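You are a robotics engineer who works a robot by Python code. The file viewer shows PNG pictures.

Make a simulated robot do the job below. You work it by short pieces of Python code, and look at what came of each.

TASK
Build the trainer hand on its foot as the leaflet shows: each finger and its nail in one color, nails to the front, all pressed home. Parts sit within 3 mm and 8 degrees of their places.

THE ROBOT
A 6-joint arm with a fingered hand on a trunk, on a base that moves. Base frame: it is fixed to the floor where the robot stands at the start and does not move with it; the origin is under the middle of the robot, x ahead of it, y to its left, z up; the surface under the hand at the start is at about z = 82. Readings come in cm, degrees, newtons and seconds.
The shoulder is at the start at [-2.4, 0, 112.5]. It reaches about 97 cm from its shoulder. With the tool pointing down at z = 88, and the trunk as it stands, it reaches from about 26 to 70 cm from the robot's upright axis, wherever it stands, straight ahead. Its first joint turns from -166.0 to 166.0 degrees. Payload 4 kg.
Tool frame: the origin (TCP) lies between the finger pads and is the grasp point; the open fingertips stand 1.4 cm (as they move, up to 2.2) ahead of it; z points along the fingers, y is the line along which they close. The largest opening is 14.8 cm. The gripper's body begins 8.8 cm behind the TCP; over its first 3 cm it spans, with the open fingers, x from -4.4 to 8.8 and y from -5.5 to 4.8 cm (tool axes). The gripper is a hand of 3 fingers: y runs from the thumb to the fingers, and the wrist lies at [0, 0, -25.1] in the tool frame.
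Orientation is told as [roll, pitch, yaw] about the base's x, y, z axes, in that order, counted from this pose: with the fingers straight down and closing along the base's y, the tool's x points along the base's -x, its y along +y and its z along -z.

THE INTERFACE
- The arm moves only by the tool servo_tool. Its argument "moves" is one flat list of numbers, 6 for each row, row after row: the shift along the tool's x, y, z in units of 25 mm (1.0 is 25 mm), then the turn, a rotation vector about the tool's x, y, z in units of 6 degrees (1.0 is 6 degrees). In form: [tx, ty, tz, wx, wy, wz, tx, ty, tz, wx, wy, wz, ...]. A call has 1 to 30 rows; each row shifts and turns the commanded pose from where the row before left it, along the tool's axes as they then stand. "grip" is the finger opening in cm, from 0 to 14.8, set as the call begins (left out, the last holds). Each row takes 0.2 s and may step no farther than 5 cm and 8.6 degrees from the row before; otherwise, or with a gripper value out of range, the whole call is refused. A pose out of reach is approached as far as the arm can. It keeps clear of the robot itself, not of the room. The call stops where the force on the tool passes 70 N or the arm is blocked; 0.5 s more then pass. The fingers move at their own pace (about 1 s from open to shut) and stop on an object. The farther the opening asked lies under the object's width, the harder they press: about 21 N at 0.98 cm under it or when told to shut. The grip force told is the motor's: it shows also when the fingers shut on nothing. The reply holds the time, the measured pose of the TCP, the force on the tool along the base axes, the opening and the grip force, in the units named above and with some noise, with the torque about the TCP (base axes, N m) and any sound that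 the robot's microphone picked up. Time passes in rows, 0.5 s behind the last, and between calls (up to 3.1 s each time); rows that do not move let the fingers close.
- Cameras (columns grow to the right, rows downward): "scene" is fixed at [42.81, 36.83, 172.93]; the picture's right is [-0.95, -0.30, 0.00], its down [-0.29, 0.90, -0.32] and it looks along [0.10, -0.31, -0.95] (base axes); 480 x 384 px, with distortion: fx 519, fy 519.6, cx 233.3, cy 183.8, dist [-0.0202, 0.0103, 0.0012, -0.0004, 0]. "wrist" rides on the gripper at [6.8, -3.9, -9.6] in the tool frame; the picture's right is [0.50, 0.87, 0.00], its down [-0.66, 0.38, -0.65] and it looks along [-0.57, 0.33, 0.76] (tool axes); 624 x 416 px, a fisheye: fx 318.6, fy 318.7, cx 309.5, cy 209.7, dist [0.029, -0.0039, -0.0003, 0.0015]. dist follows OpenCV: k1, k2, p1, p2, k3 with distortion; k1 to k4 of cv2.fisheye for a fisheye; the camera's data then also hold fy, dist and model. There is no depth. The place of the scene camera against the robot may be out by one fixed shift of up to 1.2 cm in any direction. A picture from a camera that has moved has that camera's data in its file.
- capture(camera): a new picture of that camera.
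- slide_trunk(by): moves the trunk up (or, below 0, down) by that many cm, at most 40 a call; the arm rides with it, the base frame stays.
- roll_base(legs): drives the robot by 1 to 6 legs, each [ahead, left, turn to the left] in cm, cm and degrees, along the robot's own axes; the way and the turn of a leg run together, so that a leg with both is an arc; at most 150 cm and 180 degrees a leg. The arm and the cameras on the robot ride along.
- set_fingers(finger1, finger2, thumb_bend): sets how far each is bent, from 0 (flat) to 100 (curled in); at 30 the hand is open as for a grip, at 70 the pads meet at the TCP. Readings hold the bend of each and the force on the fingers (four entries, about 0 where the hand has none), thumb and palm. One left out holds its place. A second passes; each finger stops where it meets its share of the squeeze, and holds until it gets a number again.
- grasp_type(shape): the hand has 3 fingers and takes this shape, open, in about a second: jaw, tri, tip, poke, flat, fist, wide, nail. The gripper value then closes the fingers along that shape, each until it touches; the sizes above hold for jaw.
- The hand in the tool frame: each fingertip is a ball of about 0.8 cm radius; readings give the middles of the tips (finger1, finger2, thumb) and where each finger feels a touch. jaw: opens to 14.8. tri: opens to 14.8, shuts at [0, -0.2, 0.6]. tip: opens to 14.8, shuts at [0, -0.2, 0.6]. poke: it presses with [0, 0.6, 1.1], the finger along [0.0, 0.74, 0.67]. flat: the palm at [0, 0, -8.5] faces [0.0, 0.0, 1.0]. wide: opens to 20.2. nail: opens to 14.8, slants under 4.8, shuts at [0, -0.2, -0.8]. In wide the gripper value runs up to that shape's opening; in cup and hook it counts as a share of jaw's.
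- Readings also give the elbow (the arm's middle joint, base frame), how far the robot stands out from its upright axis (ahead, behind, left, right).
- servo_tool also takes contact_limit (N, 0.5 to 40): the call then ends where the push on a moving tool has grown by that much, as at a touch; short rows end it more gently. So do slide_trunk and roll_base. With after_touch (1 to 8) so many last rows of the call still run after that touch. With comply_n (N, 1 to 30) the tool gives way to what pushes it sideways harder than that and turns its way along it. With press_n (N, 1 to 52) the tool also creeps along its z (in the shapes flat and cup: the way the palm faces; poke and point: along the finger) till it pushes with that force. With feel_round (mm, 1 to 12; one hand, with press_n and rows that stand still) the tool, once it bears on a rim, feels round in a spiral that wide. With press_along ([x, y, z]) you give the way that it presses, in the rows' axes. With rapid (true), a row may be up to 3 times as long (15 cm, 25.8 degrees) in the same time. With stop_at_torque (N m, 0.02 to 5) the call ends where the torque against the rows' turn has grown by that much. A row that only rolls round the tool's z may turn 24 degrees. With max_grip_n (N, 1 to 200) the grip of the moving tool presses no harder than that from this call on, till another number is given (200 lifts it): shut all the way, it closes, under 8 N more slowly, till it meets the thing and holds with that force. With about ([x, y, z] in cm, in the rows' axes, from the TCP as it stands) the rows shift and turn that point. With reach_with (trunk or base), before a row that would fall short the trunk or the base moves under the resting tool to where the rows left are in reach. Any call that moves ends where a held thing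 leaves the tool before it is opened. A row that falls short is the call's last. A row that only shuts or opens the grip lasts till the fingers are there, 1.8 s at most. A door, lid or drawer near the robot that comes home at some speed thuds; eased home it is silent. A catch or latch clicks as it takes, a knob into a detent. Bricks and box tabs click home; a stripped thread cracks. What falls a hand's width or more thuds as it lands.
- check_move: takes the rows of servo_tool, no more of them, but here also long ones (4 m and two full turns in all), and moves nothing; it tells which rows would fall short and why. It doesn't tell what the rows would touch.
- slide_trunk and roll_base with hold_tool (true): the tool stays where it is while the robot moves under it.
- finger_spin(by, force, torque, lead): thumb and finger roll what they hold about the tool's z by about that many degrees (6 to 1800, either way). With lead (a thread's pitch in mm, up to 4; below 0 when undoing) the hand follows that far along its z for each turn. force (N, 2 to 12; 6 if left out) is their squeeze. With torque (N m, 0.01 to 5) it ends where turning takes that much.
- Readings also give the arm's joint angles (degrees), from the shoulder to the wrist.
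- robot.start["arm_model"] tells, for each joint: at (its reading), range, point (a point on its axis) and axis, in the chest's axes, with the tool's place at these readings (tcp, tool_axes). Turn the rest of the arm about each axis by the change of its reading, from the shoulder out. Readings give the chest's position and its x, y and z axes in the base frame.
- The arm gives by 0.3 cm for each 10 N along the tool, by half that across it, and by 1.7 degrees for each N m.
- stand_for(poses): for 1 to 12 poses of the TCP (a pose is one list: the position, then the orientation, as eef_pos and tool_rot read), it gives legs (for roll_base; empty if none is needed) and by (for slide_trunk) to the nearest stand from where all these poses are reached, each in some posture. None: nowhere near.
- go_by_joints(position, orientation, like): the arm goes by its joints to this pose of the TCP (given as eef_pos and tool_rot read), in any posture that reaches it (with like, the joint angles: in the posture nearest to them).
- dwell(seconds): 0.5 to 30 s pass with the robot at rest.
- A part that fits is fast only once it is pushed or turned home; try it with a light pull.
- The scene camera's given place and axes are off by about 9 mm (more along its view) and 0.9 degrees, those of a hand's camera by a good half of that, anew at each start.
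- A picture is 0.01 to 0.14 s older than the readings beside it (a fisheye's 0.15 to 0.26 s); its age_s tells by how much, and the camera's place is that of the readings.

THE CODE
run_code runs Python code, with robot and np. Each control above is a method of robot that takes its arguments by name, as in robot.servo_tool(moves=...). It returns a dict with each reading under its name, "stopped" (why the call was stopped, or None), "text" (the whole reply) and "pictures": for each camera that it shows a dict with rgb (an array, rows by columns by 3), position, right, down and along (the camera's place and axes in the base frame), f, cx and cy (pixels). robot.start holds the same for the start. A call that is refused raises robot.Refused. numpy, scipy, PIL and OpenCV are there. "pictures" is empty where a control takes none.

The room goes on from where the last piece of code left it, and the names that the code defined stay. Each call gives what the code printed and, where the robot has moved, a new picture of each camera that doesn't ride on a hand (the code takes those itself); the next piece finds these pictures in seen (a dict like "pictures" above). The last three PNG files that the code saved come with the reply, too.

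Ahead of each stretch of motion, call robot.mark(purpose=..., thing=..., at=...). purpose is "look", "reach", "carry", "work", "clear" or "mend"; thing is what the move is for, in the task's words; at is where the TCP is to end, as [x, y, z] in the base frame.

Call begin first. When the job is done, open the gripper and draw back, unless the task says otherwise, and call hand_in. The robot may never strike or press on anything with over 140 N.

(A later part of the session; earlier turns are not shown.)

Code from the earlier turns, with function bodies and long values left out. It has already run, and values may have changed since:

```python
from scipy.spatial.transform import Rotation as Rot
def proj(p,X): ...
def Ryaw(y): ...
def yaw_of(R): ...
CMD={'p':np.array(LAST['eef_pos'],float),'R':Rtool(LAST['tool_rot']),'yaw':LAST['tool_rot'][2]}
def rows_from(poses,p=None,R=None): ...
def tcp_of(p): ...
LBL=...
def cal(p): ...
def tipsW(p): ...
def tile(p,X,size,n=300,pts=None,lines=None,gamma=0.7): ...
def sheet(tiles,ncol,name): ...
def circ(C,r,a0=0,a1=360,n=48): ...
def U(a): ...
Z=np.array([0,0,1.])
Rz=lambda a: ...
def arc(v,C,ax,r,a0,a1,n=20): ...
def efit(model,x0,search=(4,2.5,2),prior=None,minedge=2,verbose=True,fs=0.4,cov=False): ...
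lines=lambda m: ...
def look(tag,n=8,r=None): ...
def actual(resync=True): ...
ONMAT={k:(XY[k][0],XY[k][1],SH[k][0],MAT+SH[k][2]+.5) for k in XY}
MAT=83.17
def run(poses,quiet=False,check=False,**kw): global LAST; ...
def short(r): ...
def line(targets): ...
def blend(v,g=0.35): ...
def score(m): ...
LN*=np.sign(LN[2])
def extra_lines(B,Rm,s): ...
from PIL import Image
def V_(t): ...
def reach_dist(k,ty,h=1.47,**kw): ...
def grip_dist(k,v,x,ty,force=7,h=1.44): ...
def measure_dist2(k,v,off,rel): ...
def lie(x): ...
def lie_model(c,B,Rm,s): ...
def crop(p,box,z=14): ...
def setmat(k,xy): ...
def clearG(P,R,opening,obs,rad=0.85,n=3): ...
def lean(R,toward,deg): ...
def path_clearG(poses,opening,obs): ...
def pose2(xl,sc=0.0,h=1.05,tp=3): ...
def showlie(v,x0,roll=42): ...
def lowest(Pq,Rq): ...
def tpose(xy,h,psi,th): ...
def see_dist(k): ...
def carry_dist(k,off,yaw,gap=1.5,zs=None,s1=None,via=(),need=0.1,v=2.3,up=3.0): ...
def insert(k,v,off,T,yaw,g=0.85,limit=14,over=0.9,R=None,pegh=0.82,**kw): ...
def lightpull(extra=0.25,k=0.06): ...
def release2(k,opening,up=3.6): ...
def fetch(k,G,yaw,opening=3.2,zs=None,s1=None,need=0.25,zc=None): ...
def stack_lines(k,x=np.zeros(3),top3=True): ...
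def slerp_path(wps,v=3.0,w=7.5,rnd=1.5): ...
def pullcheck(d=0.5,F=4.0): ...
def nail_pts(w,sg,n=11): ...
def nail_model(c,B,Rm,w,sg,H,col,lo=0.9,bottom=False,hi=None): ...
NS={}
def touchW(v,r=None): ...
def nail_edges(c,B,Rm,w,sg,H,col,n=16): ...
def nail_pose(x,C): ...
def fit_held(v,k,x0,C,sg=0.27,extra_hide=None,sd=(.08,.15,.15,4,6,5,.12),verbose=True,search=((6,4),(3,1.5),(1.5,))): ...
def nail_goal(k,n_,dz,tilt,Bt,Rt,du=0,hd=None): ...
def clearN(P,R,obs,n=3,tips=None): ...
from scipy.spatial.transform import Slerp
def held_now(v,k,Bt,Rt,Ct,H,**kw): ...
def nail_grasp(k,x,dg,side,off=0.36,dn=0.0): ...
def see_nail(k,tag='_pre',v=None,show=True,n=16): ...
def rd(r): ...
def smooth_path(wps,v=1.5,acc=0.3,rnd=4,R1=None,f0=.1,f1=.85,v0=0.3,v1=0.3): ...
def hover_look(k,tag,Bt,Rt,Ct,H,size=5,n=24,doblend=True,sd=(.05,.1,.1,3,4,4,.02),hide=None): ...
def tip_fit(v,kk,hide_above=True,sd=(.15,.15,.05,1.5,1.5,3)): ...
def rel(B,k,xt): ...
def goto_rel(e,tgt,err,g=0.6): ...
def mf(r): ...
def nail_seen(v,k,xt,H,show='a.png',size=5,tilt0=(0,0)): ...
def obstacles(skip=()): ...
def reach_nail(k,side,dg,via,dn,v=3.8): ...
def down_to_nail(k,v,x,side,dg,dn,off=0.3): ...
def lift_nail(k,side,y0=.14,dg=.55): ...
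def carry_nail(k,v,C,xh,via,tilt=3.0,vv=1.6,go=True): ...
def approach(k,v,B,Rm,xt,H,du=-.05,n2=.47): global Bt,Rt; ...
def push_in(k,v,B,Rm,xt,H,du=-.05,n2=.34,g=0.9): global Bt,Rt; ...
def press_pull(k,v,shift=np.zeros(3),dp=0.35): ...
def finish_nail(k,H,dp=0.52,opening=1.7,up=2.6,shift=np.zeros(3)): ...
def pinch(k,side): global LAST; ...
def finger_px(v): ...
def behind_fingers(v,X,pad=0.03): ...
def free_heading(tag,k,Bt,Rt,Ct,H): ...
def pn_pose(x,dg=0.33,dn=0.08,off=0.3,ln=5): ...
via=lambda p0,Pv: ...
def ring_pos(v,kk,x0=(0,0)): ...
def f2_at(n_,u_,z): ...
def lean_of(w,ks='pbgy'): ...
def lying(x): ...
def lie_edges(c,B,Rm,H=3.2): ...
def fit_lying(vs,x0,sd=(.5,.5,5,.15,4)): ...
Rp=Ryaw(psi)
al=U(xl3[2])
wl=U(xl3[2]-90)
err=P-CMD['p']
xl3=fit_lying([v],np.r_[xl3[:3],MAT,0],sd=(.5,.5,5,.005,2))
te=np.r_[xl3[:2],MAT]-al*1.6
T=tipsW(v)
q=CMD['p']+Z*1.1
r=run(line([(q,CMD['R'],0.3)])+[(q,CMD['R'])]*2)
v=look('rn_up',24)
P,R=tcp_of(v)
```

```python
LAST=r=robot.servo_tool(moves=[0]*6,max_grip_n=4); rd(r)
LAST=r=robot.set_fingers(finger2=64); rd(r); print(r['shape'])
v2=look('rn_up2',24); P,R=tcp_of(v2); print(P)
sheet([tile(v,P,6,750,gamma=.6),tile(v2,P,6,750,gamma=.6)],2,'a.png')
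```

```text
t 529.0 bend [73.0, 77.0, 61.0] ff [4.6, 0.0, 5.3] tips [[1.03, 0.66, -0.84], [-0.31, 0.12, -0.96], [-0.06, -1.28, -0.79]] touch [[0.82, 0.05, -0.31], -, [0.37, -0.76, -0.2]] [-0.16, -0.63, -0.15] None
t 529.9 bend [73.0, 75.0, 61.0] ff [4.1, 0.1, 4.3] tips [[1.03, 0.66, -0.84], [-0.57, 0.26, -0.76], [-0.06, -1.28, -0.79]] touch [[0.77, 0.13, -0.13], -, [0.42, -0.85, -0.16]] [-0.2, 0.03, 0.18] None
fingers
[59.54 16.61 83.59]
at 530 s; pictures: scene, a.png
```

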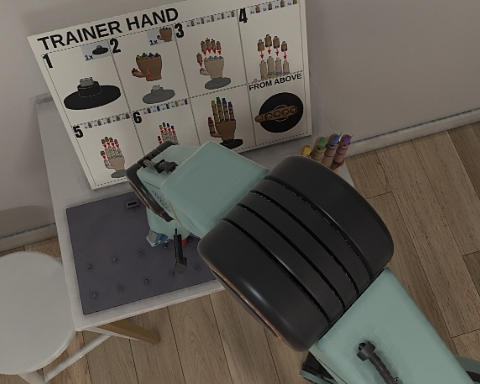

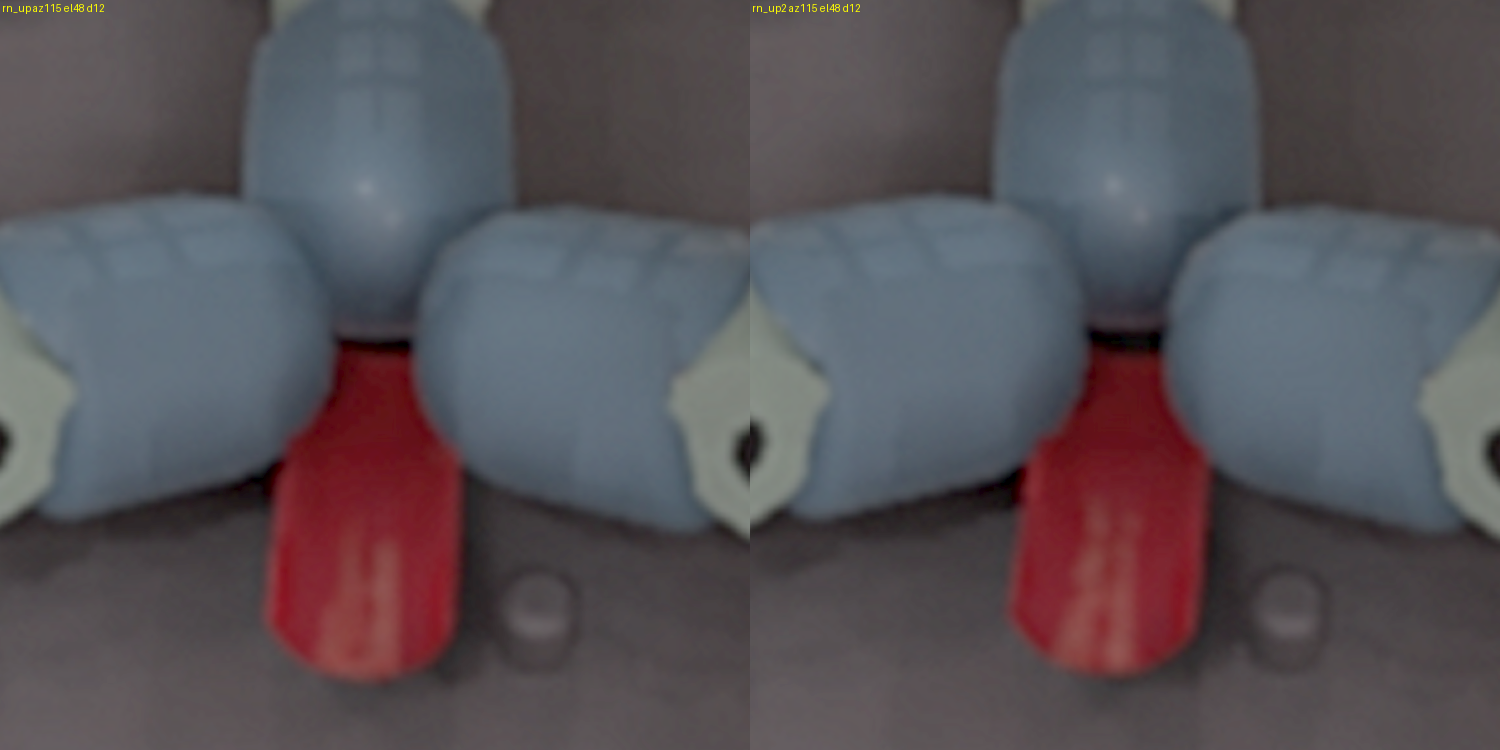

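```python
MAT2=82.85
def shell(c,B,Rm,d,W=None):
    """d: width, length, sag, rounding of the lower end; frame: x toward the convex face, origin at the belly's lower end"""
    w,H,sg,rb=d; Tf=lambda L:np.asarray(L,float)@Rm.T+B; mid=Tf([-sg/2,0,H/2]); y=np.linspace(-.46,.46,15)*w; q=(2*y/w)**2
    o=[(c,Tf(np.linspace([-sg,s*w/2,rb+.15],[-sg,s*w/2,H-.08],24)),mid,'r',1.0) for s in (-1,1)]
    o+=[(c,Tf(np.c_[-sg*q,y,np.full(15,H)]),mid,'r',1.5),(c,Tf(np.c_[-sg*q,y,rb*q]),mid,'r',1.5)]
    return o if W is None else [it[:4]+(k,) for it,k in zip(o,W)]
def flat_pose(cx,cy,hd,zb,H,pitch=0,roll=0):
    a=U(hd); ex=-Z; ez=-a; Rm=np.c_[ex,np.cross(ez,ex),ez]@Rot.from_euler('yz',[pitch,roll],degrees=True).as_matrix()
    return np.array([cx,cy,zb])-Rm[:,2]*H/2,Rm
res={}
for t in ('rn_open','rn_nailshape','rn_nailshape2','rn_onmat'):
    w=V_(t); c=cal(w); x=np.r_[59.05,18.0,114,1.3,3.35,.3,.1]; x0=x.copy()
    for sr in ((12,7),(3,1.5)):
        x=efit(lambda x:shell(c,*flat_pose(*x[:3],MAT2,x[4]),x[3:]),x,search=sr,prior=lambda x:(x-x0)/np.array([1,1,5,.3,.3,.1,.1])*.3,minedge=1.5,verbose=False)
    print(t,x); res[t]=x
DR=res['rn_onmat'][3:].copy()
def pin_fit(w,x0,z):
    c=cal(w); return efit(lambda x:[(c,circ(np.r_[x[:2],z],x[2],0,350,30),np.r_[x[:2],z],None,1.0)],np.r_[x0,.3],search=(5,2.5,1.5),prior=lambda x:[(x[2]-.3)/.02],minedge=.8,verbose=False)
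ts=[]
for t in ('rn_nailshape2','rn_onmat','rn_up2'):
    w=V_(t); xp=pin_fit(w,(57.65,17.95),MAT2+.5); print(t,xp); ts.append(tile(w,np.r_[58.6,18,MAT2+.3],5,600,gamma=.6,lines=[circ(np.r_[xp[:2],MAT2+.5],xp[2],0,360,30),circ(np.r_[xp[:2],MAT2],xp[2],30,200,30)]+(lines(shell(cal(w),*flat_pose(*res[t][:3],MAT2,res[t][4]),res[t][3:])) if t in res else [])))
sheet(ts,3,'a.png')
```

```text
rn_open [ 59.03  18.16 114.24   1.24   3.32   0.38   0.13]
rn_nailshape [ 59.09  18.07 113.88   1.24   3.37   0.32   0.15]
rn_nailshape2 [ 59.04  18.02 113.75   1.25   3.39   0.37   0.13]
rn_onmat [ 59.11  18.01 113.76   1.28   3.41   0.35   0.14]
rn_nailshape2 [57.7  17.98  0.27]
rn_onmat [57.76 17.96  0.29]
rn_up2 [57.59 17.93  0.27]
at 530 s; pictures: a.png
```

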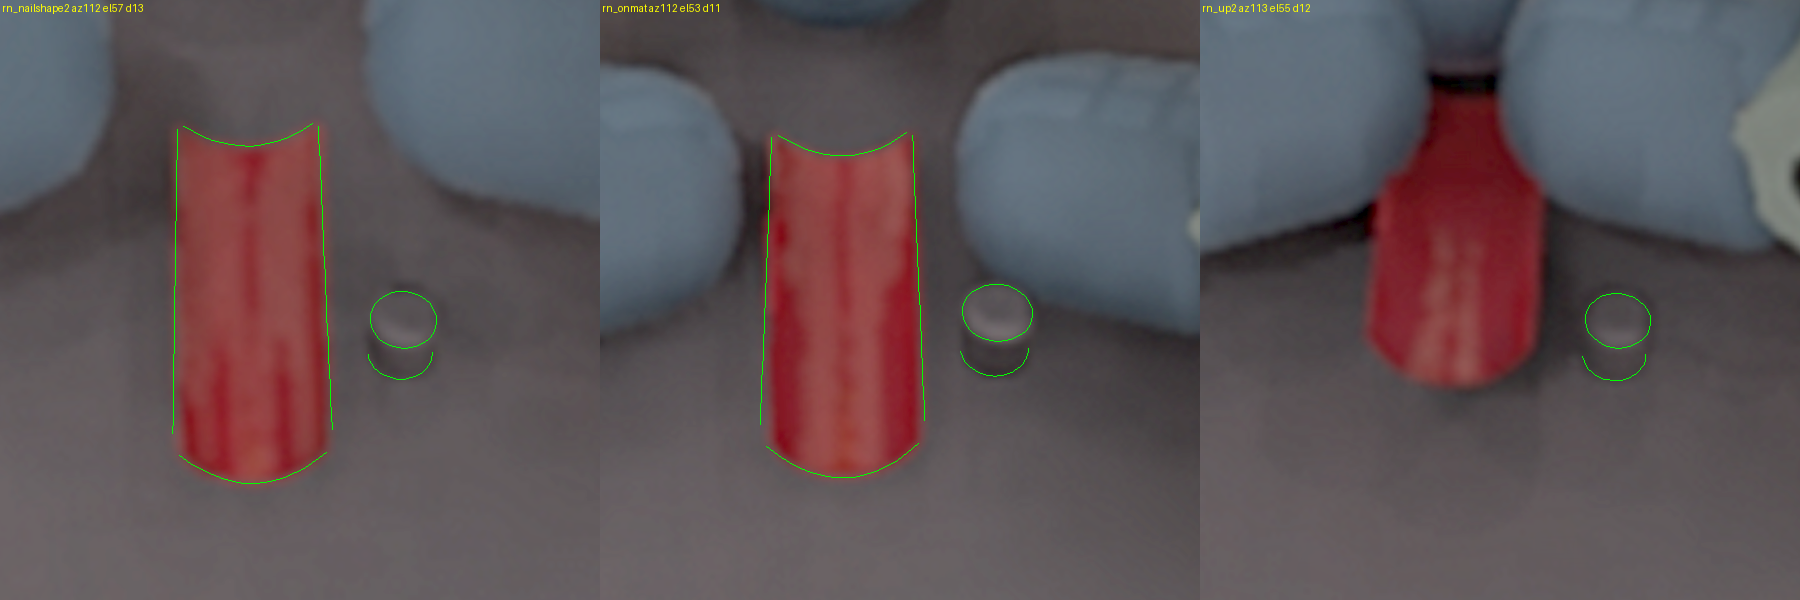

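```python
DR=np.array([1.27,3.39,.35,.14])
def edge_pose(x,C):
    """x: grip point (x_nail, y_nail, from top), heading of the free end, droop below level, roll"""
    a=U(x[3]); ex=-Z; ez=-a; Rm=np.c_[ex,np.cross(ez,ex),ez]; Rm=Rot.from_rotvec(np.cross(Z,a)*np.radians(x[4])).as_matrix()@Rm@Rot.from_euler('z',x[5],degrees=True).as_matrix()
    return C-Rm@np.array([x[0],x[1],DR[1]-x[2]]),Rm
def fit_edge(v,x0,C,sd=(.06,.1,.25,4,15,5),search=((14,8),(4,2),(1.5,)),top=True):
    c=cal(v); x0=np.array(x0,float); x=x0.copy()
    for sr in search:
        its=shell(c,*edge_pose(x,C),DR); W=[it[4]*(~behind_fingers(v,it[1],.0)) for it in its]; W[0][12:]=0; W[1][12:]=0
        W[2]=np.r_[np.zeros(5),np.ones(5),np.zeros(5)]*top
        x=efit(lambda x:shell(c,*edge_pose(x,C),DR,W),x,search=sr,prior=lambda x:(x-x0)/np.array(sd)*.6,minedge=1.2,verbose=False)
    B,Rm=edge_pose(x,C); print('edge fit',x,'free end',B); return x,B,Rm,[it[1][it[4]>0] for it in shell(c,B,Rm,DR,W) if (it[4]>0).sum()>1]
P,R=tcp_of(v2); CT=np.array([.59,-.35,-.22]); C=P+R@CT; print(C)
xe,B,Rm,Ls=fit_edge(v2,[-.25,0,.85,114,-10,0],C)
sheet([tile(v2,P,6,750,gamma=.6),tile(v2,P,6,750,gamma=.6,lines=Ls)],2,'a.png')
```

```text
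[59.24 17.23 83.81]
edge fit [ -0.23  -0.02   1.1  112.15  -9.54  -0.19] free end [58.4  19.36 83.97]
at 530 s; pictures: a.png
```

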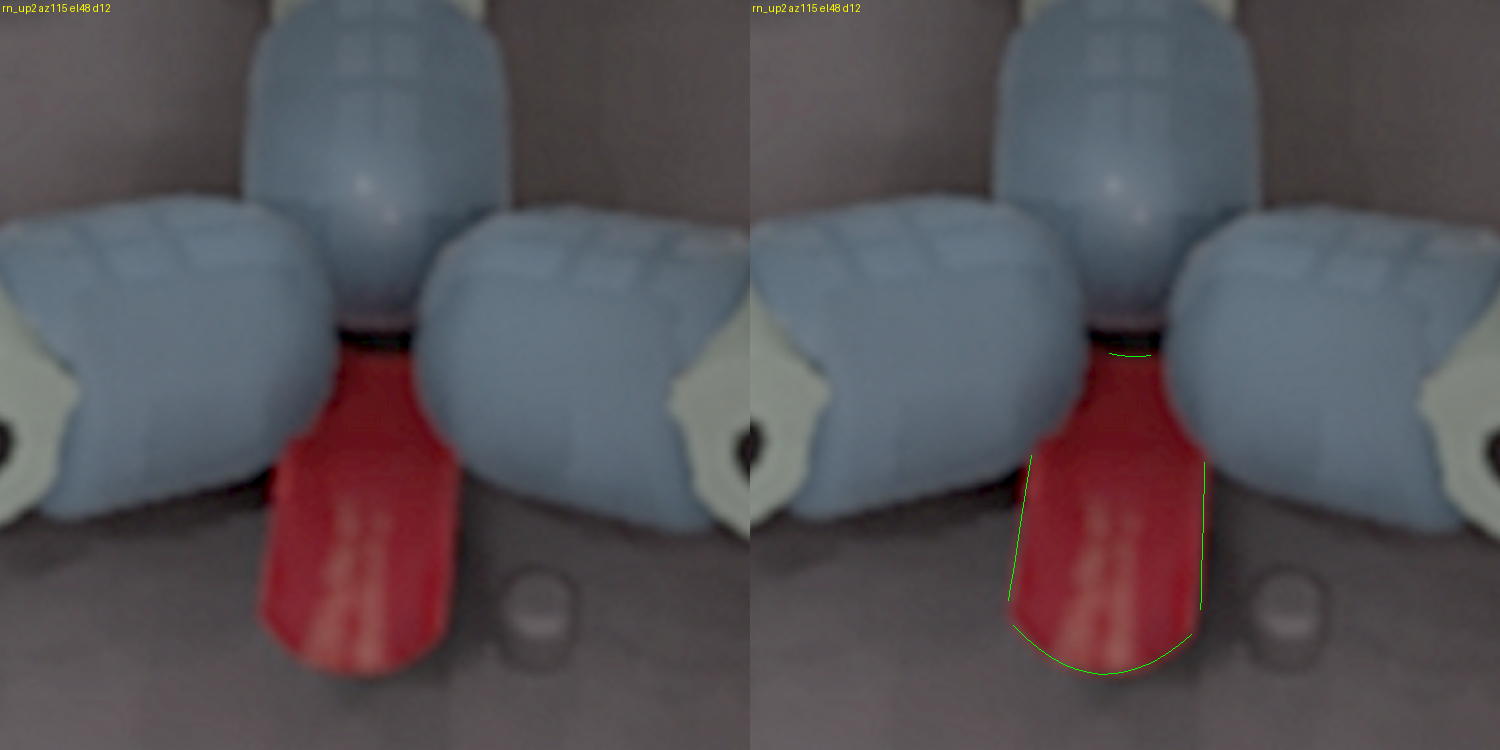

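```python
ONMAT.pop('rl',None)
for k in list(ONMAT):
    if k[0] in 'PQR' and len(k)==2: x_,y_,r_,z_=ONMAT[k]; ONMAT[k]=(x_,y_,r_,83.4)
obs=obstacles(); tipsJ=np.array([[.87*1.2,.5*1.2,.6],[-.87*1.45,.5*1.45,.6],[0,-1.45,.6]])
_MAT=MAT; MAT=MAT2
def regrip_pose(pin,t,lam,psi,tilt=14.5,dtop=.6):
    up=U(t)*np.cos(np.radians(tilt))+Z*np.sin(np.radians(tilt)); nrm=Z*np.cos(np.radians(tilt))-U(t)*np.sin(np.radians(tilt))
    rim=np.r_[pin,MAT2+.5]-U(t)*.29; Cc=rim+up*(1.4-dtop)+nrm*.33; Rg=lean(Ryaw(psi),t,lam)
    return Cc-Rg@((tipsJ[1]+tipsJ[2])/2),Rg
for name in ('R1','R0','R2','P6'):
    pin=np.array(ONMAT[name][:2])
    for lam in (45,55,62):
        q,Rg=regrip_pose(pin,123,lam,-207); o={k:w for k,w in obs.items() if k!=name}
        t=robot.check_move(moves=rows_from([(np.r_[pin,88],Ryaw(-170)),(np.r_[pin,87],Ryaw(-207)),(q,Rg)]))['text']
        print(name,lam,q,clearN(q,Rg,o,3,tips=tipsJ),t[:150].replace('\n',' '))
for k in ('rn','yn'):
    for ln in (0,8,15):
        Rg=lean(Ryaw(-207),-57,ln); q=np.r_[NS[k][:2],85.9]-Rg@((tipsJ[1]+tipsJ[2])/2); print(k,ln,clearN(q,Rg,{},2,tips=tipsJ))
MAT=_MAT
```

```text
R1 45 [57.33 18.46 84.81] [('mat', 0.22), ('Q5', 1.33), ('P3', 1.38)] would fall short: row 3 (row 3: joint 6 at its end (1 is at the shoulder); short by 1.3 cm and 24.0 degrees; another posture of the arm reaches the la
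R1 55 [57.24 18.6  84.81] [('mat', 0.22), ('Q5', 0.59), ('P3', 0.63)] would fall short: row 3 (row 3: joint 6 at its end (1 is at the shoulder); short by 1.5 cm and 34.0 degrees; another posture of the arm reaches the la
R1 62 [57.18 18.69 84.79] [('Q5', 0.04), ('P3', 0.07), ('mat', 0.22)] would fall short: row 3 (row 3: joint 6 at its end (1 is at the shoulder); short by 1.6 cm and 40.0 degrees; another posture of the arm reaches the la
R0 45 [61.22 20.89 84.81] [('mat', 0.22), ('P2', 1.37), ('P4', 1.38)] would fall short: row 3 (row 3: joint 6 at its end (1 is at the shoulder); short by 1.1 cm and 22.0 degrees; another posture of the arm reaches the la
R0 55 [61.13 21.03 84.81] [('mat', 0.22), ('P2', 0.6), ('P4', 0.62)] would fall short: row 3 (row 3: joint 6 at its end (1 is at the shoulder); short by 1.4 cm and 32.0 degrees; another posture of the arm reaches the la
R0 62 [61.07 21.12 84.79] [('P2', 0.04), ('P4', 0.05), ('mat', 0.22)] would fall short: row 3 (row 3: joint 6 at its end (1 is at the shoulder); short by 1.5 cm and 39.0 degrees; another posture of the arm reaches the la
R2 45 [64.99 23.43 84.81] [('mat', 0.22), ('P3', 1.35), ('P5', 1.37)] would fall short: row 3 (row 3: joint 6 at its end (1 is at the shoulder); short by 1.1 cm and 20.0 degrees; another posture of the arm reaches the la
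R2 55 [64.9  23.56 84.81] [('mat', 0.22), ('P3', 0.6), ('P5', 0.61)] would fall short: row 3 (row 3: joint 6 at its end (1 is at the shoulder); short by 1.3 cm and 30.0 degrees; another posture of the arm reaches the la
R2 62 [64.84 23.66 84.79] [('P3', 0.05), ('P5', 0.05), ('mat', 0.22)] would fall short: row 3 (row 3: joint 6 at its end (1 is at the shoulder); short by 1.4 cm and 37.0 degrees; another posture of the arm reaches the la
P6 45 [68.79 25.8  84.81] [('mat', 0.22), ('P4', 1.36), ('P7', 1.4)] would fall short: row 3 (row 3: joint 6 at its end (1 is at the shoulder); short by 1.0 cm and 17.0 degrees; another posture of the arm reaches the la
P6 55 [68.7  25.94 84.81] [('mat', 0.22), ('P4', 0.59), ('P7', 0.64)] would fall short: row 3 (row 3: joint 6 at its end (1 is at the shoulder); short by 1.2 cm and 28.0 degrees; another posture of the arm reaches the la
P6 62 [68.64 26.03 84.79] [('P4', 0.03), ('P7', 0.06), ('mat', 0.22)] would fall short: row 3 (row 3: joint 6 at its end (1 is at the shoulder); short by 1.4 cm and 34.0 degrees; another posture of the arm reaches the la
rn 0 [('mat', 2.25), ('leaflet', 2.38)]
rn 8 [('leaflet', 1.41), ('mat', 1.98)]
rn 15 [('leaflet', 0.62), ('mat', 1.75)]
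yn 0 [('mat', 2.25), ('leaflet', 2.63)]
yn 8 [('leaflet', 1.66), ('mat', 1.98)]
yn 15 [('leaflet', 0.87), ('mat', 1.75)]
at 530 s; pictures: scene
```

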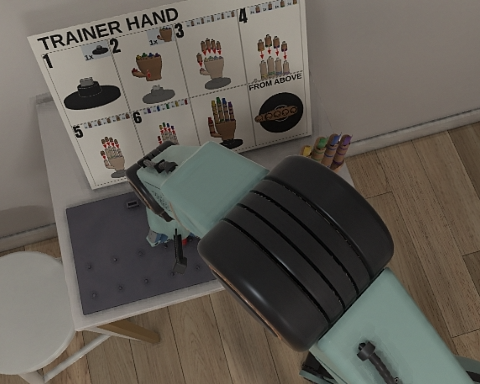

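```python
tipsS=np.array([[.866*1.5,.75,.6],[-.866*1.5,.75,.6],[0,-1.3,.6]])
def regrip_pose(pin,t,lam,tilt=14.5,dtop=.6):
    up=U(t)*np.cos(np.radians(tilt))+Z*np.sin(np.radians(tilt)); nrm=Z*np.cos(np.radians(tilt))-U(t)*np.sin(np.radians(tilt))
    rim=np.r_[pin,MAT2+.5]-U(t)*.29; Cc=rim+up*(1.4-dtop)+nrm*.33; Rg=lean(Ryaw(t-90),t,lam)
    return Cc-Rg@((tipsS[0]+tipsS[1])/2),Rg
print([(j['range']) for j in robot.start['arm_model']['joints']] if 'joints' in robot.start['arm_model'] else robot.start['arm_model'])
MAT=MAT2
for name in ('R1','R0'):
  pin=np.array(ONMAT[name][:2])
  for t_ in (15,33,50,65):
    Rl=lean(Ryaw(t_-30),t_+180,22); ql=np.r_[pin,83.6]; o={k:w for k,w in obs.items() if k!=name}
    q,Rg=regrip_pose(pin,t_,55)
    t=robot.check_move(moves=rows_from([(np.r_[pin,86],Ryaw(-40)),(ql,Rl),(np.r_[pin,88],Ryaw(t_-60)),(q,Rg),(np.r_[pin,88],Ryaw(0)),(np.r_[NS['bn'][:2],86.5],lean(Ryaw(33),-57,8))]))['text']
    print(name,t_,clearN(ql,Rl,o,3)[1:],clearN(q,Rg,o,3,tips=tipsS),t[:110].replace('\n',' '))
for k in ('rn','bn','yn'):
    for ln in (0,8,15):
        Rg=lean(Ryaw(33),-57,ln); q=np.r_[NS[k][:2],85.9]-Rg@((tipsS[0]+tipsS[1])/2); print(k,ln,clearN(q,Rg,{},2,tips=tipsS))
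MAT=_MAT
```

```text
{'at': [7.68, 3.62, 0.0, 106.52, 1.15, 62.33, -98.15], 'range': [[-164.0, 164.0], [-84.0, 118.0], [0.0, 0.0], [2.0, 147.0], [-164.0, 164.0], [-115.0, 115.0], [-172.0, 172.0]], 'point': [[3.0, 0.0, -16.75], [3.0, 0.0, 0.0], [3.7, -0.09, 11.21], [9.1, -0.82, 37.13], [20.69, -2.39, 36.89], [42.56, -5.34, 28.8], [43.48, -5.34, 21.86]], 'axis': [[0.0, 0.0, -1.0], [0.1337, 0.991, 0.0], [0.0, 0.0, 0.0], [0.1337, 0.991, 0.0], [0.9304, -0.1255, -0.3443], [0.1405, 0.9899, 0.0188], [0.1323, 0.0, -0.9912]], 'slides': [False, False, False, False, False, False, False], 'tcp': [45.87, -5.33, 3.95], 'tool_axes': [[-0.9912, 0.0, -0.1323], [0.0, 1.0, 0.0], [0.1323, 0.0, -0.9912]]}
R1 15 [('P2', 1.51), ('Q4', 1.68)] [('mat', 0.22), ('R0', 1.1), ('bnh', 1.42)] would fall short: row 2 (row 2: joint 6 at its end (1 is at the shoulder); short by 0.4 cm and 4.0 degrees; an
R1 33 [('Fr', 1.78), ('Q5', 2.01)] [('mat', 0.22), ('P3', 0.73), ('R0', 2.06)] would fall short: row 2 (row 2: joint 6 at its end (1 is at the shoulder); short by 0.4 cm and 8.0 degrees; an
R1 50 [('Q4', 1.82), ('Fr', 1.94)] [('mat', 0.22), ('P3', 0.75), ('R0', 1.04)] would fall short: row 2, 3 (row 2: joint 6 at its end (1 is at the shoulder); short by 0.6 cm and 14.0 degrees
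R1 65 [('Q4', 1.22), ('pnh', 2.82)] [('mat', 0.22), ('R0', 0.44), ('P2', 0.78)] would fall short: row 2, 3 (row 2: joint 6 at its end (1 is at the shoulder); short by 0.8 cm and 21.0 degrees
R0 15 [('P3', 1.53), ('R1', 1.89)] [('mat', 0.22), ('R2', 0.98), ('ynh', 1.15)] every row is in reach fingertips at the last pose, as now bent (base frame): [[65.2, 13.1, 87.3], [66.7, 13.6,
R0 33 [('P2', 2.08), ('P3', 2.26)] [('mat', 0.22), ('P4', 0.77), ('R2', 2.04)] would fall short: row 2 (row 2: joint 6 at its end (1 is at the shoulder); short by 0.3 cm and 4.0 degrees; an
R0 50 [('R1', 1.85), ('P2', 2.35)] [('mat', 0.22), ('P4', 0.72), ('R2', 1.14)] would fall short: row 2 (row 2: joint 6 at its end (1 is at the shoulder); short by 0.4 cm and 8.0 degrees; an
R0 65 [('R1', 1.25), ('bnh', 2.56)] [('mat', 0.22), ('R2', 0.48), ('P3', 0.84)] would fall short: row 2, 3 (row 2: joint 6 at its end (1 is at the shoulder); short by 0.5 cm and 16.0 degrees
rn 0 [('mat', 2.25), ('leaflet', 2.31)]
rn 8 [('leaflet', 1.34), ('mat', 1.96)]
rn 15 [('leaflet', 0.55), ('mat', 1.72)]
bn 0 [('mat', 2.25), ('leaflet', 2.45)]
bn 8 [('leaflet', 1.49), ('mat', 1.96)]
bn 15 [('leaflet', 0.69), ('mat', 1.72)]
yn 0 [('mat', 2.25), ('leaflet', 2.56)]
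yn 8 [('leaflet', 1.59), ('mat', 1.96)]
yn 15 [('leaflet', 0.8), ('mat', 1.72)]
at 530 s; pictures: scene
```

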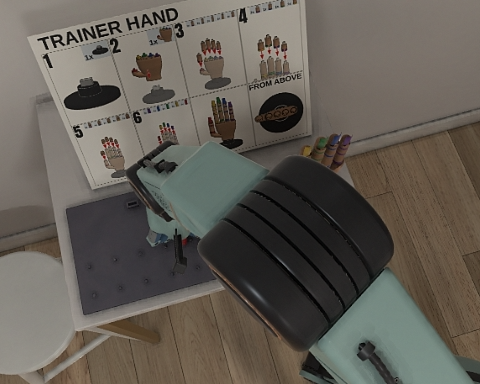

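```python
P,R=tcp_of(v2); xe[3]=113.2; B,Rm=edge_pose(xe,C); Bt=(B-P)@R; Rt=R.T@Rm
TT=22; pin=np.array(ONMAT['R0'][:2])+[.15,-.25]
def lay_pose(pin,Bt,Rt,tilt=13.0,s=1.35):
    _,Rd=edge_pose([0,0,0,TT+180,tilt,0],np.zeros(3)); rim=np.r_[pin,MAT2+.5]-U(TT)*.29; Bd=rim-Rd[:,2]*(DR[1]-s); Rg=Rd@Rt.T
    return Bd-Rg@Bt,Rg
ql,Rl=lay_pose(pin,Bt,Rt); print(ql,yaw_of(Rl))
MAT=MAT2; print(clearN(ql,Rl,{k:w for k,w in obs.items() if k!='R0'},4)); q,Rg=regrip_pose(pin,TT,55); print(clearN(q,Rg,{k:w for k,w in obs.items() if k!='R0'},4,tips=tipsS)); MAT=_MAT
hov=ql+Z*1.6; p0=CMD['p']
Rs=Slerp([0,1],Rot.from_matrix([CMD['R'],Rl]))
poses=slerp_path([(p0+Z*1.2,Rs(.05).as_matrix()),(hov+Z*.3,Rs(.95).as_matrix()),(hov,Rl)],v=1.0,w=5.5,rnd=.6)
print(len(poses),min((clearN(a,b,obs,1)[0] for a,b in poses[1:]),key=lambda t:t[1]),min((a+b@Bt)[2] for a,b in poses))
t=robot.check_move(moves=rows_from(poses+[(ql,Rl),(np.r_[pin,87],Ryaw(TT-60)),(q,Rg)]))['text']; print(t[:150])
if t.startswith('every'):
    robot.mark(purpose='mend',thing='red nail',at=ql.tolist())
    r=run(poses+[poses[-1]]*2); rd(r)
    v=look('rn_overpin',24); blend(v); P,R=tcp_of(v); C=P+R@CT
    sheet([tile(v,np.r_[pin,MAT2+1.2],7,900,gamma=.6,lines=[circ(np.r_[pin,MAT2+.5],.29,0,360,30)]+lines(shell(cal(v),P+R@Bt,R@Rt,DR)))],1,'a.png')
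```

```text
[62.11 20.62 83.69] [ 11.41 -19.64  -8.11]
[('mat', 0.55), ('P3', 1.92), ('P2', 2.65), ('R2', 2.69)]
[('mat', 0.22), ('R2', 1.17), ('ynh', 1.36), ('P4', 1.7)]
18 ('R0', 1.69) 84.49109984913851
would fall short: row 19 (row 19: joint 6 at its end (1 is at the shoulder); short by 1.7 cm and 1.0 degrees; another posture of the arm reaches the l
at 530 s; pictures: scene
```

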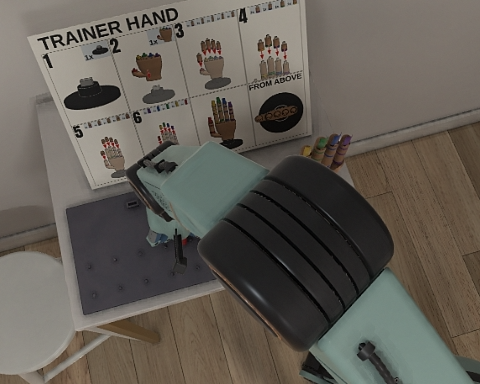

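```python
MAT=MAT2
for name in ('R0','R2'):
  pin=np.array(ONMAT[name][:2])+[.15,-.25]; o={k:w for k,w in obs.items() if k!=name}
  for TT in (5,10,15,20):
    ql,Rl=lay_pose(pin,Bt,Rt); q,Rg=regrip_pose(pin,TT,55)
    t=robot.check_move(moves=rows_from([(np.r_[pin,86],Ryaw(-50)),(ql,Rz(6)@Rl),(np.r_[pin,87],Ryaw(TT-60)),(q,Rg)]))['text']
    wr=q-Rg[:,2]*25
    print(name,TT,clearN(ql,Rl,o,2),clearN(q,Rg,o,3,tips=tipsS),'wrist to leaflet %.1f'%((wr-LBL)@LN),t[:40])
MAT=_MAT
```

```text
R0 5 [('mat', 0.55), ('P3', 1.54)] [('mat', 0.22), ('R2', 0.44), ('ynh', 0.77)] wrist to leaflet 11.8 every row is in reach
fingertips at the 
R0 10 [('mat', 0.55), ('P3', 1.61)] [('mat', 0.22), ('R2', 0.58), ('ynh', 0.77)] wrist to leaflet 13.3 every row is in reach
fingertips at the 
R0 15 [('mat', 0.55), ('P3', 1.72)] [('mat', 0.22), ('R2', 0.79), ('ynh', 0.93)] wrist to leaflet 14.7 every row is in reach
fingertips at the 
R0 20 [('mat', 0.55), ('P3', 1.86)] [('mat', 0.22), ('R2', 1.05), ('ynh', 1.21)] wrist to leaflet 16.3 would fall short: row 2 (row 2: joint 6 
R2 5 [('mat', 0.55), ('P4', 1.51)] [('mat', 0.22), ('P6', 0.48), ('Q1', 1.07)] wrist to leaflet 11.9 would fall short: row 4 (row 4: joint 5 
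R2 10 [('mat', 0.55), ('P4', 1.59)] [('mat', 0.22), ('P6', 0.65), ('Q1', 0.79)] wrist to leaflet 13.4 would fall short: row 4 (row 4: joint 5 
R2 15 [('mat', 0.55), ('P4', 1.69)] [('mat', 0.22), ('Q1', 0.67), ('P6', 0.88)] wrist to leaflet 14.9 every row is in reach
fingertips at the 
R2 20 [('mat', 0.55), ('P4', 1.82)] [('mat', 0.22), ('Q1', 0.66), ('P6', 1.14)] wrist to leaflet 16.4 every row is in reach
fingertips at the
at 530 s; pictures: scene
```

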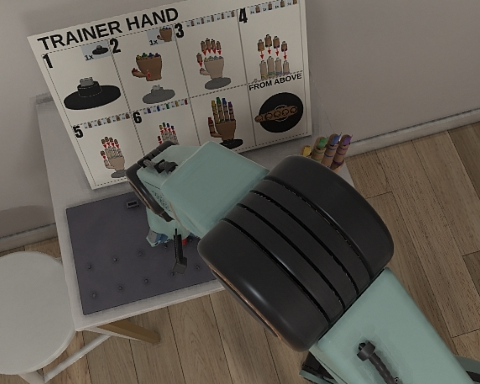

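```python
TT=16; pin=np.array(ONMAT['R0'][:2])+[.15,-.25]; ql,Rl=lay_pose(pin,Bt,Rt); hov=ql+Z*1.5; p0=CMD['p']
Rs=Slerp([0,1],Rot.from_matrix([CMD['R'],Rl]))
poses=slerp_path([(p0+Z*1.2,Rs(.05).as_matrix()),(hov+Z*.3,Rs(.95).as_matrix()),(hov,Rl)],v=1.0,w=5.5,rnd=.6)
print(len(poses),min((clearN(a,b,obs,1)[0] for a,b in poses[1:]),key=lambda t:t[1]),min((a+b@Bt)[2] for a,b in poses))
robot.mark(purpose='mend',thing='red nail',at=ql.tolist())
r=run(poses+[poses[-1]]*2,check=True); rd(r)
v=look('rn_overpin',24); blend(v); P,R=tcp_of(v); C=P+R@CT
sheet([tile(v,np.r_[pin,MAT2+1.2],7,900,gamma=.6,lines=[circ(np.r_[pin,MAT2+.5],.29,0,360,30)]+lines(shell(cal(v),P+R@Bt,R@Rt,DR)))],1,'a.png')
```

```text
17 ('R0', 1.6) 84.39109984913851
t 534.4 [62.35, 20.5, 85.1] [11.1, -19.0, -14.0] F [-0.7, -0.9, -0.6] open 0.71 ff [3.8, 0.1, 3.6]  | mean force: [-0.06, 0.19, -0.04] | touch: [[0.82, 0.08, -0.21], -, [0.46, -0.98, -0.17]]
t 534.4 bend [73.0, 74.0, 61.0] ff [3.8, 0.1, 3.6] tips [[1.03, 0.66, -0.84], [-0.61, 0.35, -0.78], [-0.06, -1.28, -0.79]] touch [[0.82, 0.08, -0.21], -, [0.46, -0.98, -0.17]] [-0.06, 0.19, -0.04] None
pose err [ 0.21  0.07 -0.02] [0.29 0.64 0.04]
at 534 s; pictures: scene, a.png
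```

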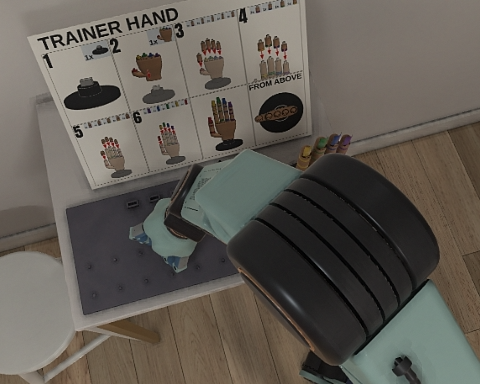

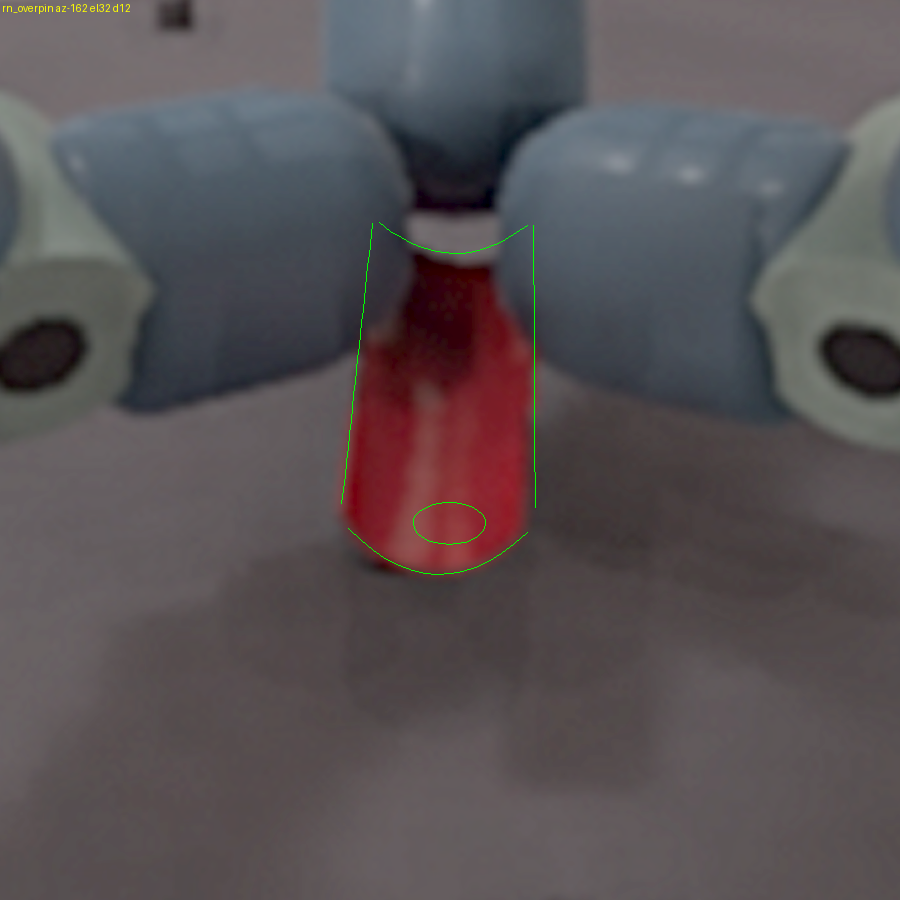

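```python
names=['R1','R0','R2','P6','P3','P4','P5','Q1','Q4']; ts=[]; PP={}
for t in ('rn_open','rn_nailshape','rn_onmat','rn_overpin'):
    w=V_(t); c=cal(w); s=t
    for nme in names:
        x0=np.array(ONMAT[nme][:2])+[.15,-.15]; uvp=proj(c,np.r_[x0,83.35])[0]
        if not(15<uvp[0]<609 and 12<uvp[1]<404) or behind_fingers(w,np.r_[x0,83.35],.3)[0] or (t=='rn_overpin' and nme=='R0'): continue
        best=None
        for dx in ((0,0),(.2,0),(-.2,0),(0,.2),(0,-.2)):
            xp=pin_fit(w,x0+dx,83.35); sc=score([(c,circ(np.r_[xp[:2],83.35],xp[2],0,350,30),np.r_[xp[:2],83.35],None,1.0)])
            if best is None or sc>best[0]: best=(sc,xp)
        xp=best[1]; PP[t,nme]=xp[:2]; s+=' | %s %.2f %.2f'%(nme,*xp[:2])
        if nme in('R0','R2','P6','P4','R1','Q1'): ts.append(tile(w,np.r_[xp[:2],83.2],1.8,220,gamma=.6,lines=[circ(np.r_[xp[:2],83.35],xp[2],0,360,30)]))
    print(s)
sheet(ts,7,'a.png'); Image.fromarray(v['rgb']).resize((1248,832),Image.BICUBIC).save('b.png')
```

```text
rn_open | R1 57.73 18.13 | R0 61.44 20.53 | R2 65.36 23.13 | P6 68.88 25.59 | Q1 72.07 20.61 | Q4 53.88 15.60
rn_nailshape | R1 57.74 18.04 | R0 61.60 20.56 | R2 65.49 23.10 | P6 68.90 25.59 | P5 66.19 29.72 | Q1 72.03 19.90 | Q4 53.95 15.78
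rn_onmat | R1 57.76 17.96 | R0 61.67 20.51 | R2 65.09 23.16 | P6 68.86 25.60 | P3 58.76 24.92 | P4 62.39 27.09 | Q1 73.04 19.99
rn_overpin | R1 57.79 18.39 | P3 58.41 24.83
at 534 s; pictures: a.png, b.png
```

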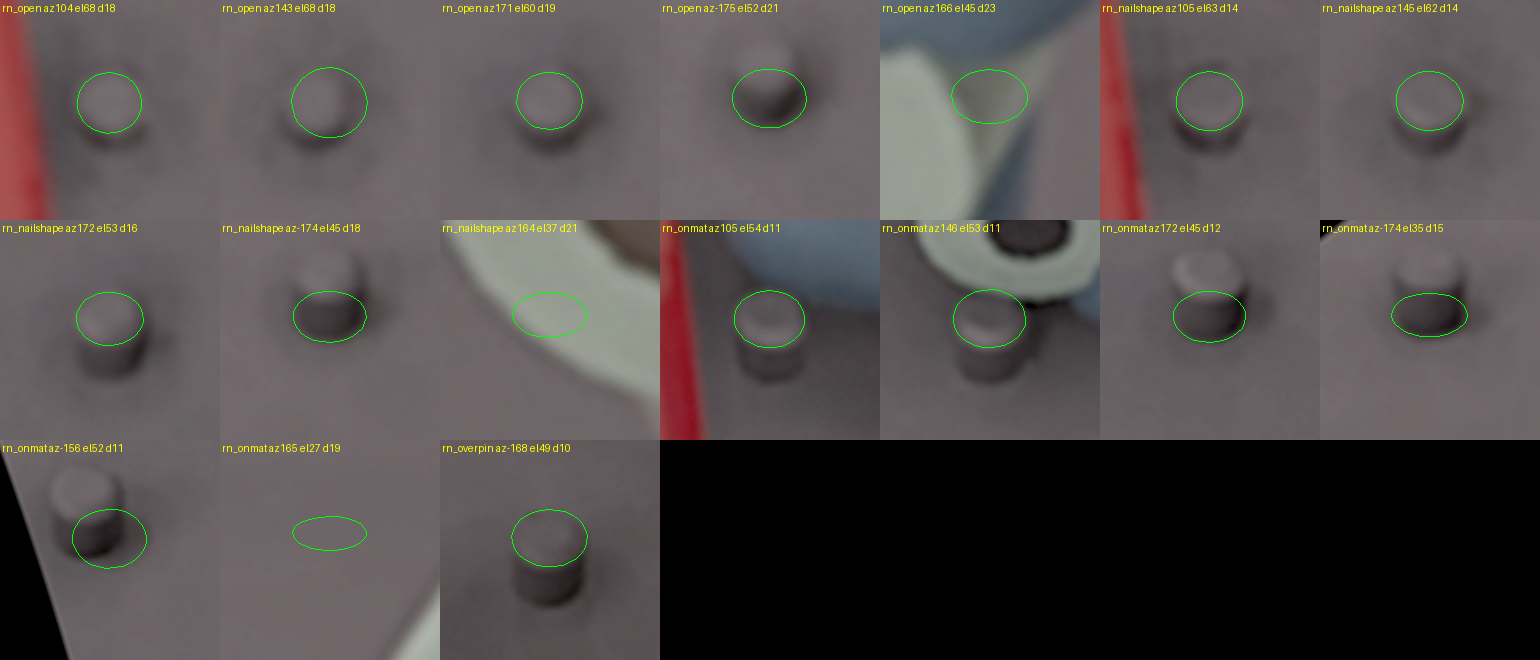

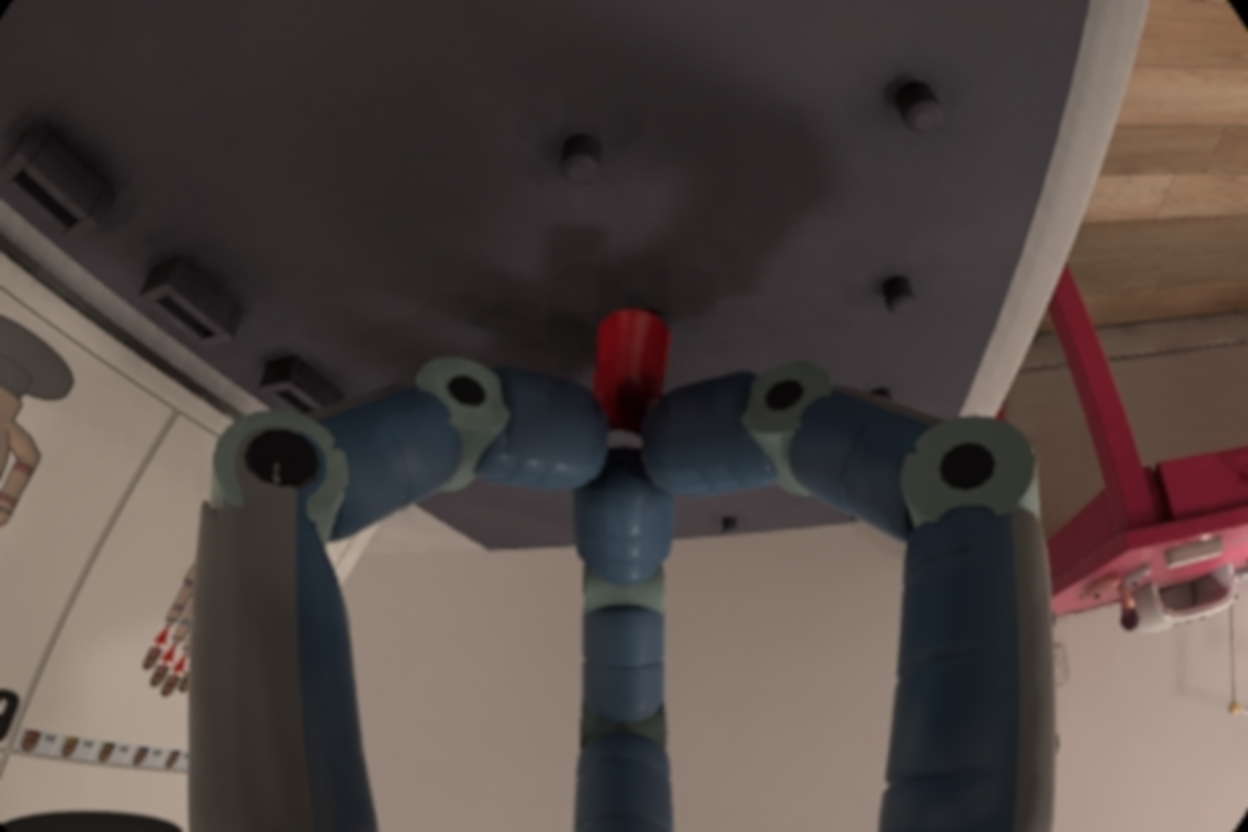

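```python
_cal=cal; DZ=[0.0]
def cal(p):
    q=_cal(p)
    if DZ[0] and p['model']=='fisheye':
        q=dict(q); q['position']=q['position']+tcp_of(p)[1][:,2]*DZ[0]
    return q
DZ[0]=0.3
def pin_best(w,x0,z=83.37):
    c=cal(w); best=None
    def mod(x):
        C_=np.r_[x[:2],z]; return [(c,circ(C_,.29,0,350,30),C_,None,1.0),(c,arc(c,C_-Z*.5,Z,.29,-80,80,16),C_,None,1.0)]
    for dx in ((0,0),(.2,0),(-.2,0),(0,.2),(0,-.2)):
        x=efit(mod,np.array(x0)+dx,search=(4,2.5,1.5),minedge=.8,verbose=False); sc=score(mod(x))
        if best is None or sc>best[0]: best=(sc,x)
    return best[1]
for t in ('rn_open','rn_nailshape','rn_onmat','rn_overpin'):
    w=V_(t); print(t,'R1',pin_best(w,(57.62,18.27)),'R0',pin_best(w,(61.42,20.72)) if t!='rn_overpin' else '')
for t in ('rn_nailshape2','rn_onmat'):
    w=V_(t); c=cal(w); x=np.r_[58.97,18.25,114,1.25,3.3,.33,.13]; x0=x.copy()
    for sr in ((8,5),(3,1.5)):
        x=efit(lambda x:shell(c,*flat_pose(*x[:3],MAT2,x[4]),x[3:]),x,search=sr,prior=lambda x:(x-x0)/np.array([1,1,5,.3,.3,.1,.1])*.3,minedge=1.5,verbose=False)
    print(t,x)
DR=x[3:].copy()
P2_,R2_=tcp_of(v2); xe2,_,_,La=fit_edge(v2,[-.23,0,.85,113,-8,0],P2_+R2_@CT)
P,R=tcp_of(v); C=P+R@CT; xe,B,Rm,Ls=fit_edge(v,[-.23,0,xe2[2],TT+180,13,0],C)
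r1=pin_best(v,(57.62,18.3)); pin=r1+np.array([3.81,2.49]); print('pin',pin)
sheet([tile(v2,P2_,6,750,gamma=.6,lines=La),tile(v,np.r_[pin,MAT2+1.2],6,750,gamma=.6,lines=Ls+[circ(np.r_[pin,83.37],.29,0,360,30),circ(np.r_[pin,82.87],.29,0,360,30)])],2,'a.png')
```

```text
rn_open R1 [57.66 18.21] R0 [61.48 20.71]
rn_nailshape R1 [57.71 18.15] R0 [61.49 20.64]
rn_onmat R1 [57.69 18.17] R0 [61.47 20.65]
rn_overpin R1 [57.64 18.38] R0 
rn_nailshape2 [ 58.96  18.19 113.75   1.22   3.31   0.36   0.12]
rn_onmat [ 59.02  18.21 113.76   1.24   3.3    0.34   0.14]
edge fit [ -0.25  -0.01   0.82 112.31  -9.89  -1.16] free end [58.3  19.53 83.99]
edge fit [ -0.31   0.01   0.82 194.68  10.04  -2.84] free end [59.35 19.76 84.38]
pin [61.45 20.87]
at 534 s; pictures: a.png
```

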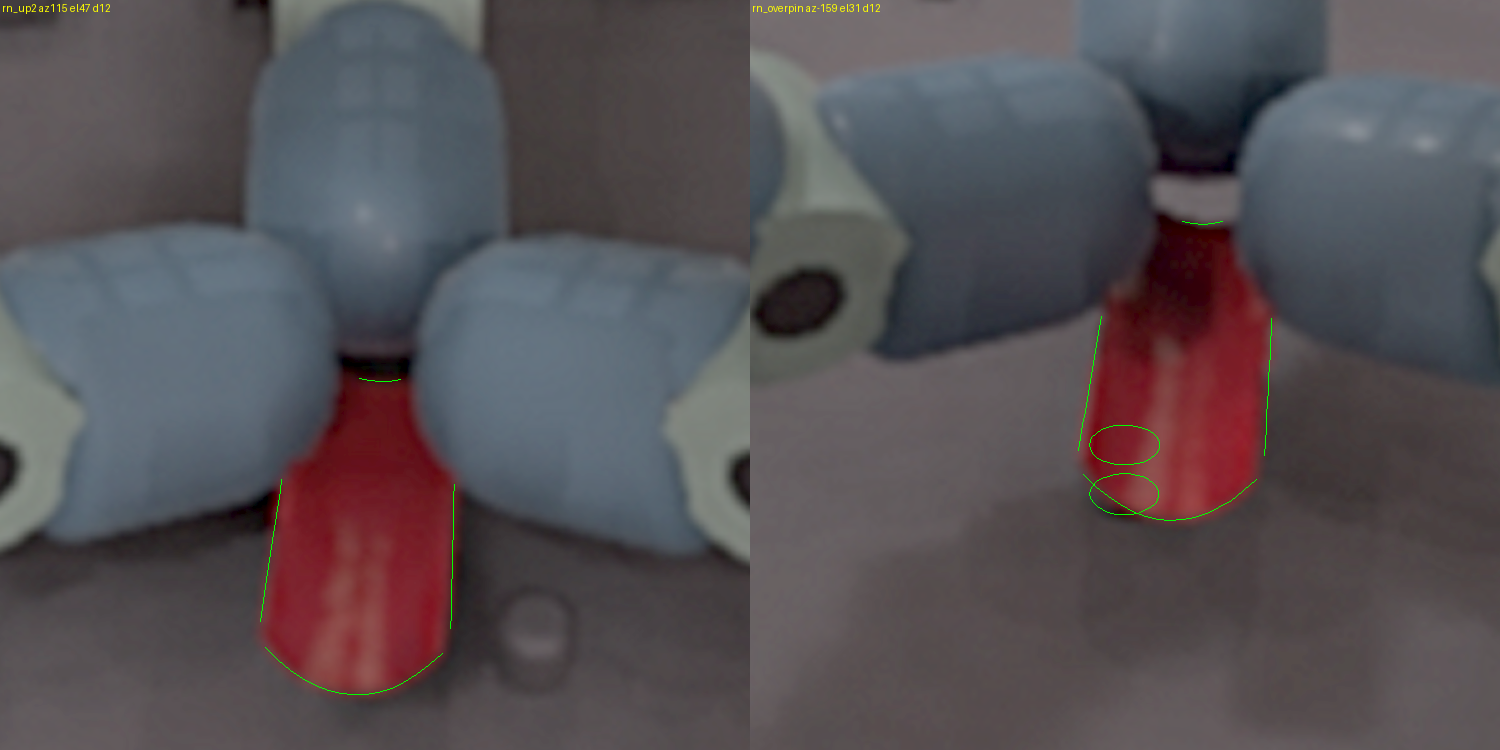

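```python
Bt=(B-P)@R; Rt=R.T@Rm; aT=U(xe[3]+180); sT=np.cross(Z,aT)
def lay_err(v):
    P,R=tcp_of(v); xe_,B,Rm,Ls=fit_edge(v,xe,P+R@CT,search=((5,3),(1.5,)),sd=(.04,.06,.06,3,4,4)); pin=pin_best(v,(57.64,18.36))+np.array([3.81,2.49])
    d=np.r_[pin,83.37]-aT*.29-(B+Rm[:,2]*(DR[1]-1.3)); print('to go along %.2f side %.2f z %.2f'%(d@aT,d@sT,d[2])); return d,Ls,pin
d,_,_=lay_err(v); err=P-CMD['p']
q=CMD['p']+d+Z*0.3+0.3*err; Rc=CMD['R']
r=run(line([(q+Z*.4,Rc,0.4),(q,Rc,0.25)])+[(q,Rc)]*2,contact_limit=2,check=True); rd(r)
v=look('rn_overpin2',24); blend(v); d,Ls,pin=lay_err(v)
sheet([tile(v,np.r_[pin,MAT2+.6],6,750,gamma=.6),tile(v,np.r_[pin,MAT2+.6],6,750,gamma=.6,lines=Ls+[circ(np.r_[pin,83.37],.29,0,360,30)])],2,'a.png')
```

```text
edge fit [ -0.33   0.02   0.83 194.51  10.09  -3.48] free end [59.37 19.77 84.36]
to go along 0.03 side 0.55 z -1.34
Traceback (most recent call last):
  File "code288", line 7, in <module>
    r=run(line([(q+Z*.4,Rc,0.4),(q,Rc,0.25)])+[(q,Rc)]*2,contact_limit=2,check=True); rd(r)
  File "code42", line 46, in run
    if not t.startswith('every row'): raise RuntimeError(t)
                                      ^^^^^^^^^^^^^^^^^^^^^
RuntimeError: would fall short: row 3 (row 3: joint 6 at its end (1 is at the shoulder); short by 0.5 cm and 1.0 degrees; another posture of the arm reaches the last pose; with reach_with the robot looks for a place from which the rows are in reach)
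fingertips at the last pose, as now bent (base frame): [[61.1, 21.9, 84.6], [62.5, 21.1, 85.0], [61.6, 19.7, 84.6]]
at 534 s; pictures: scene
```

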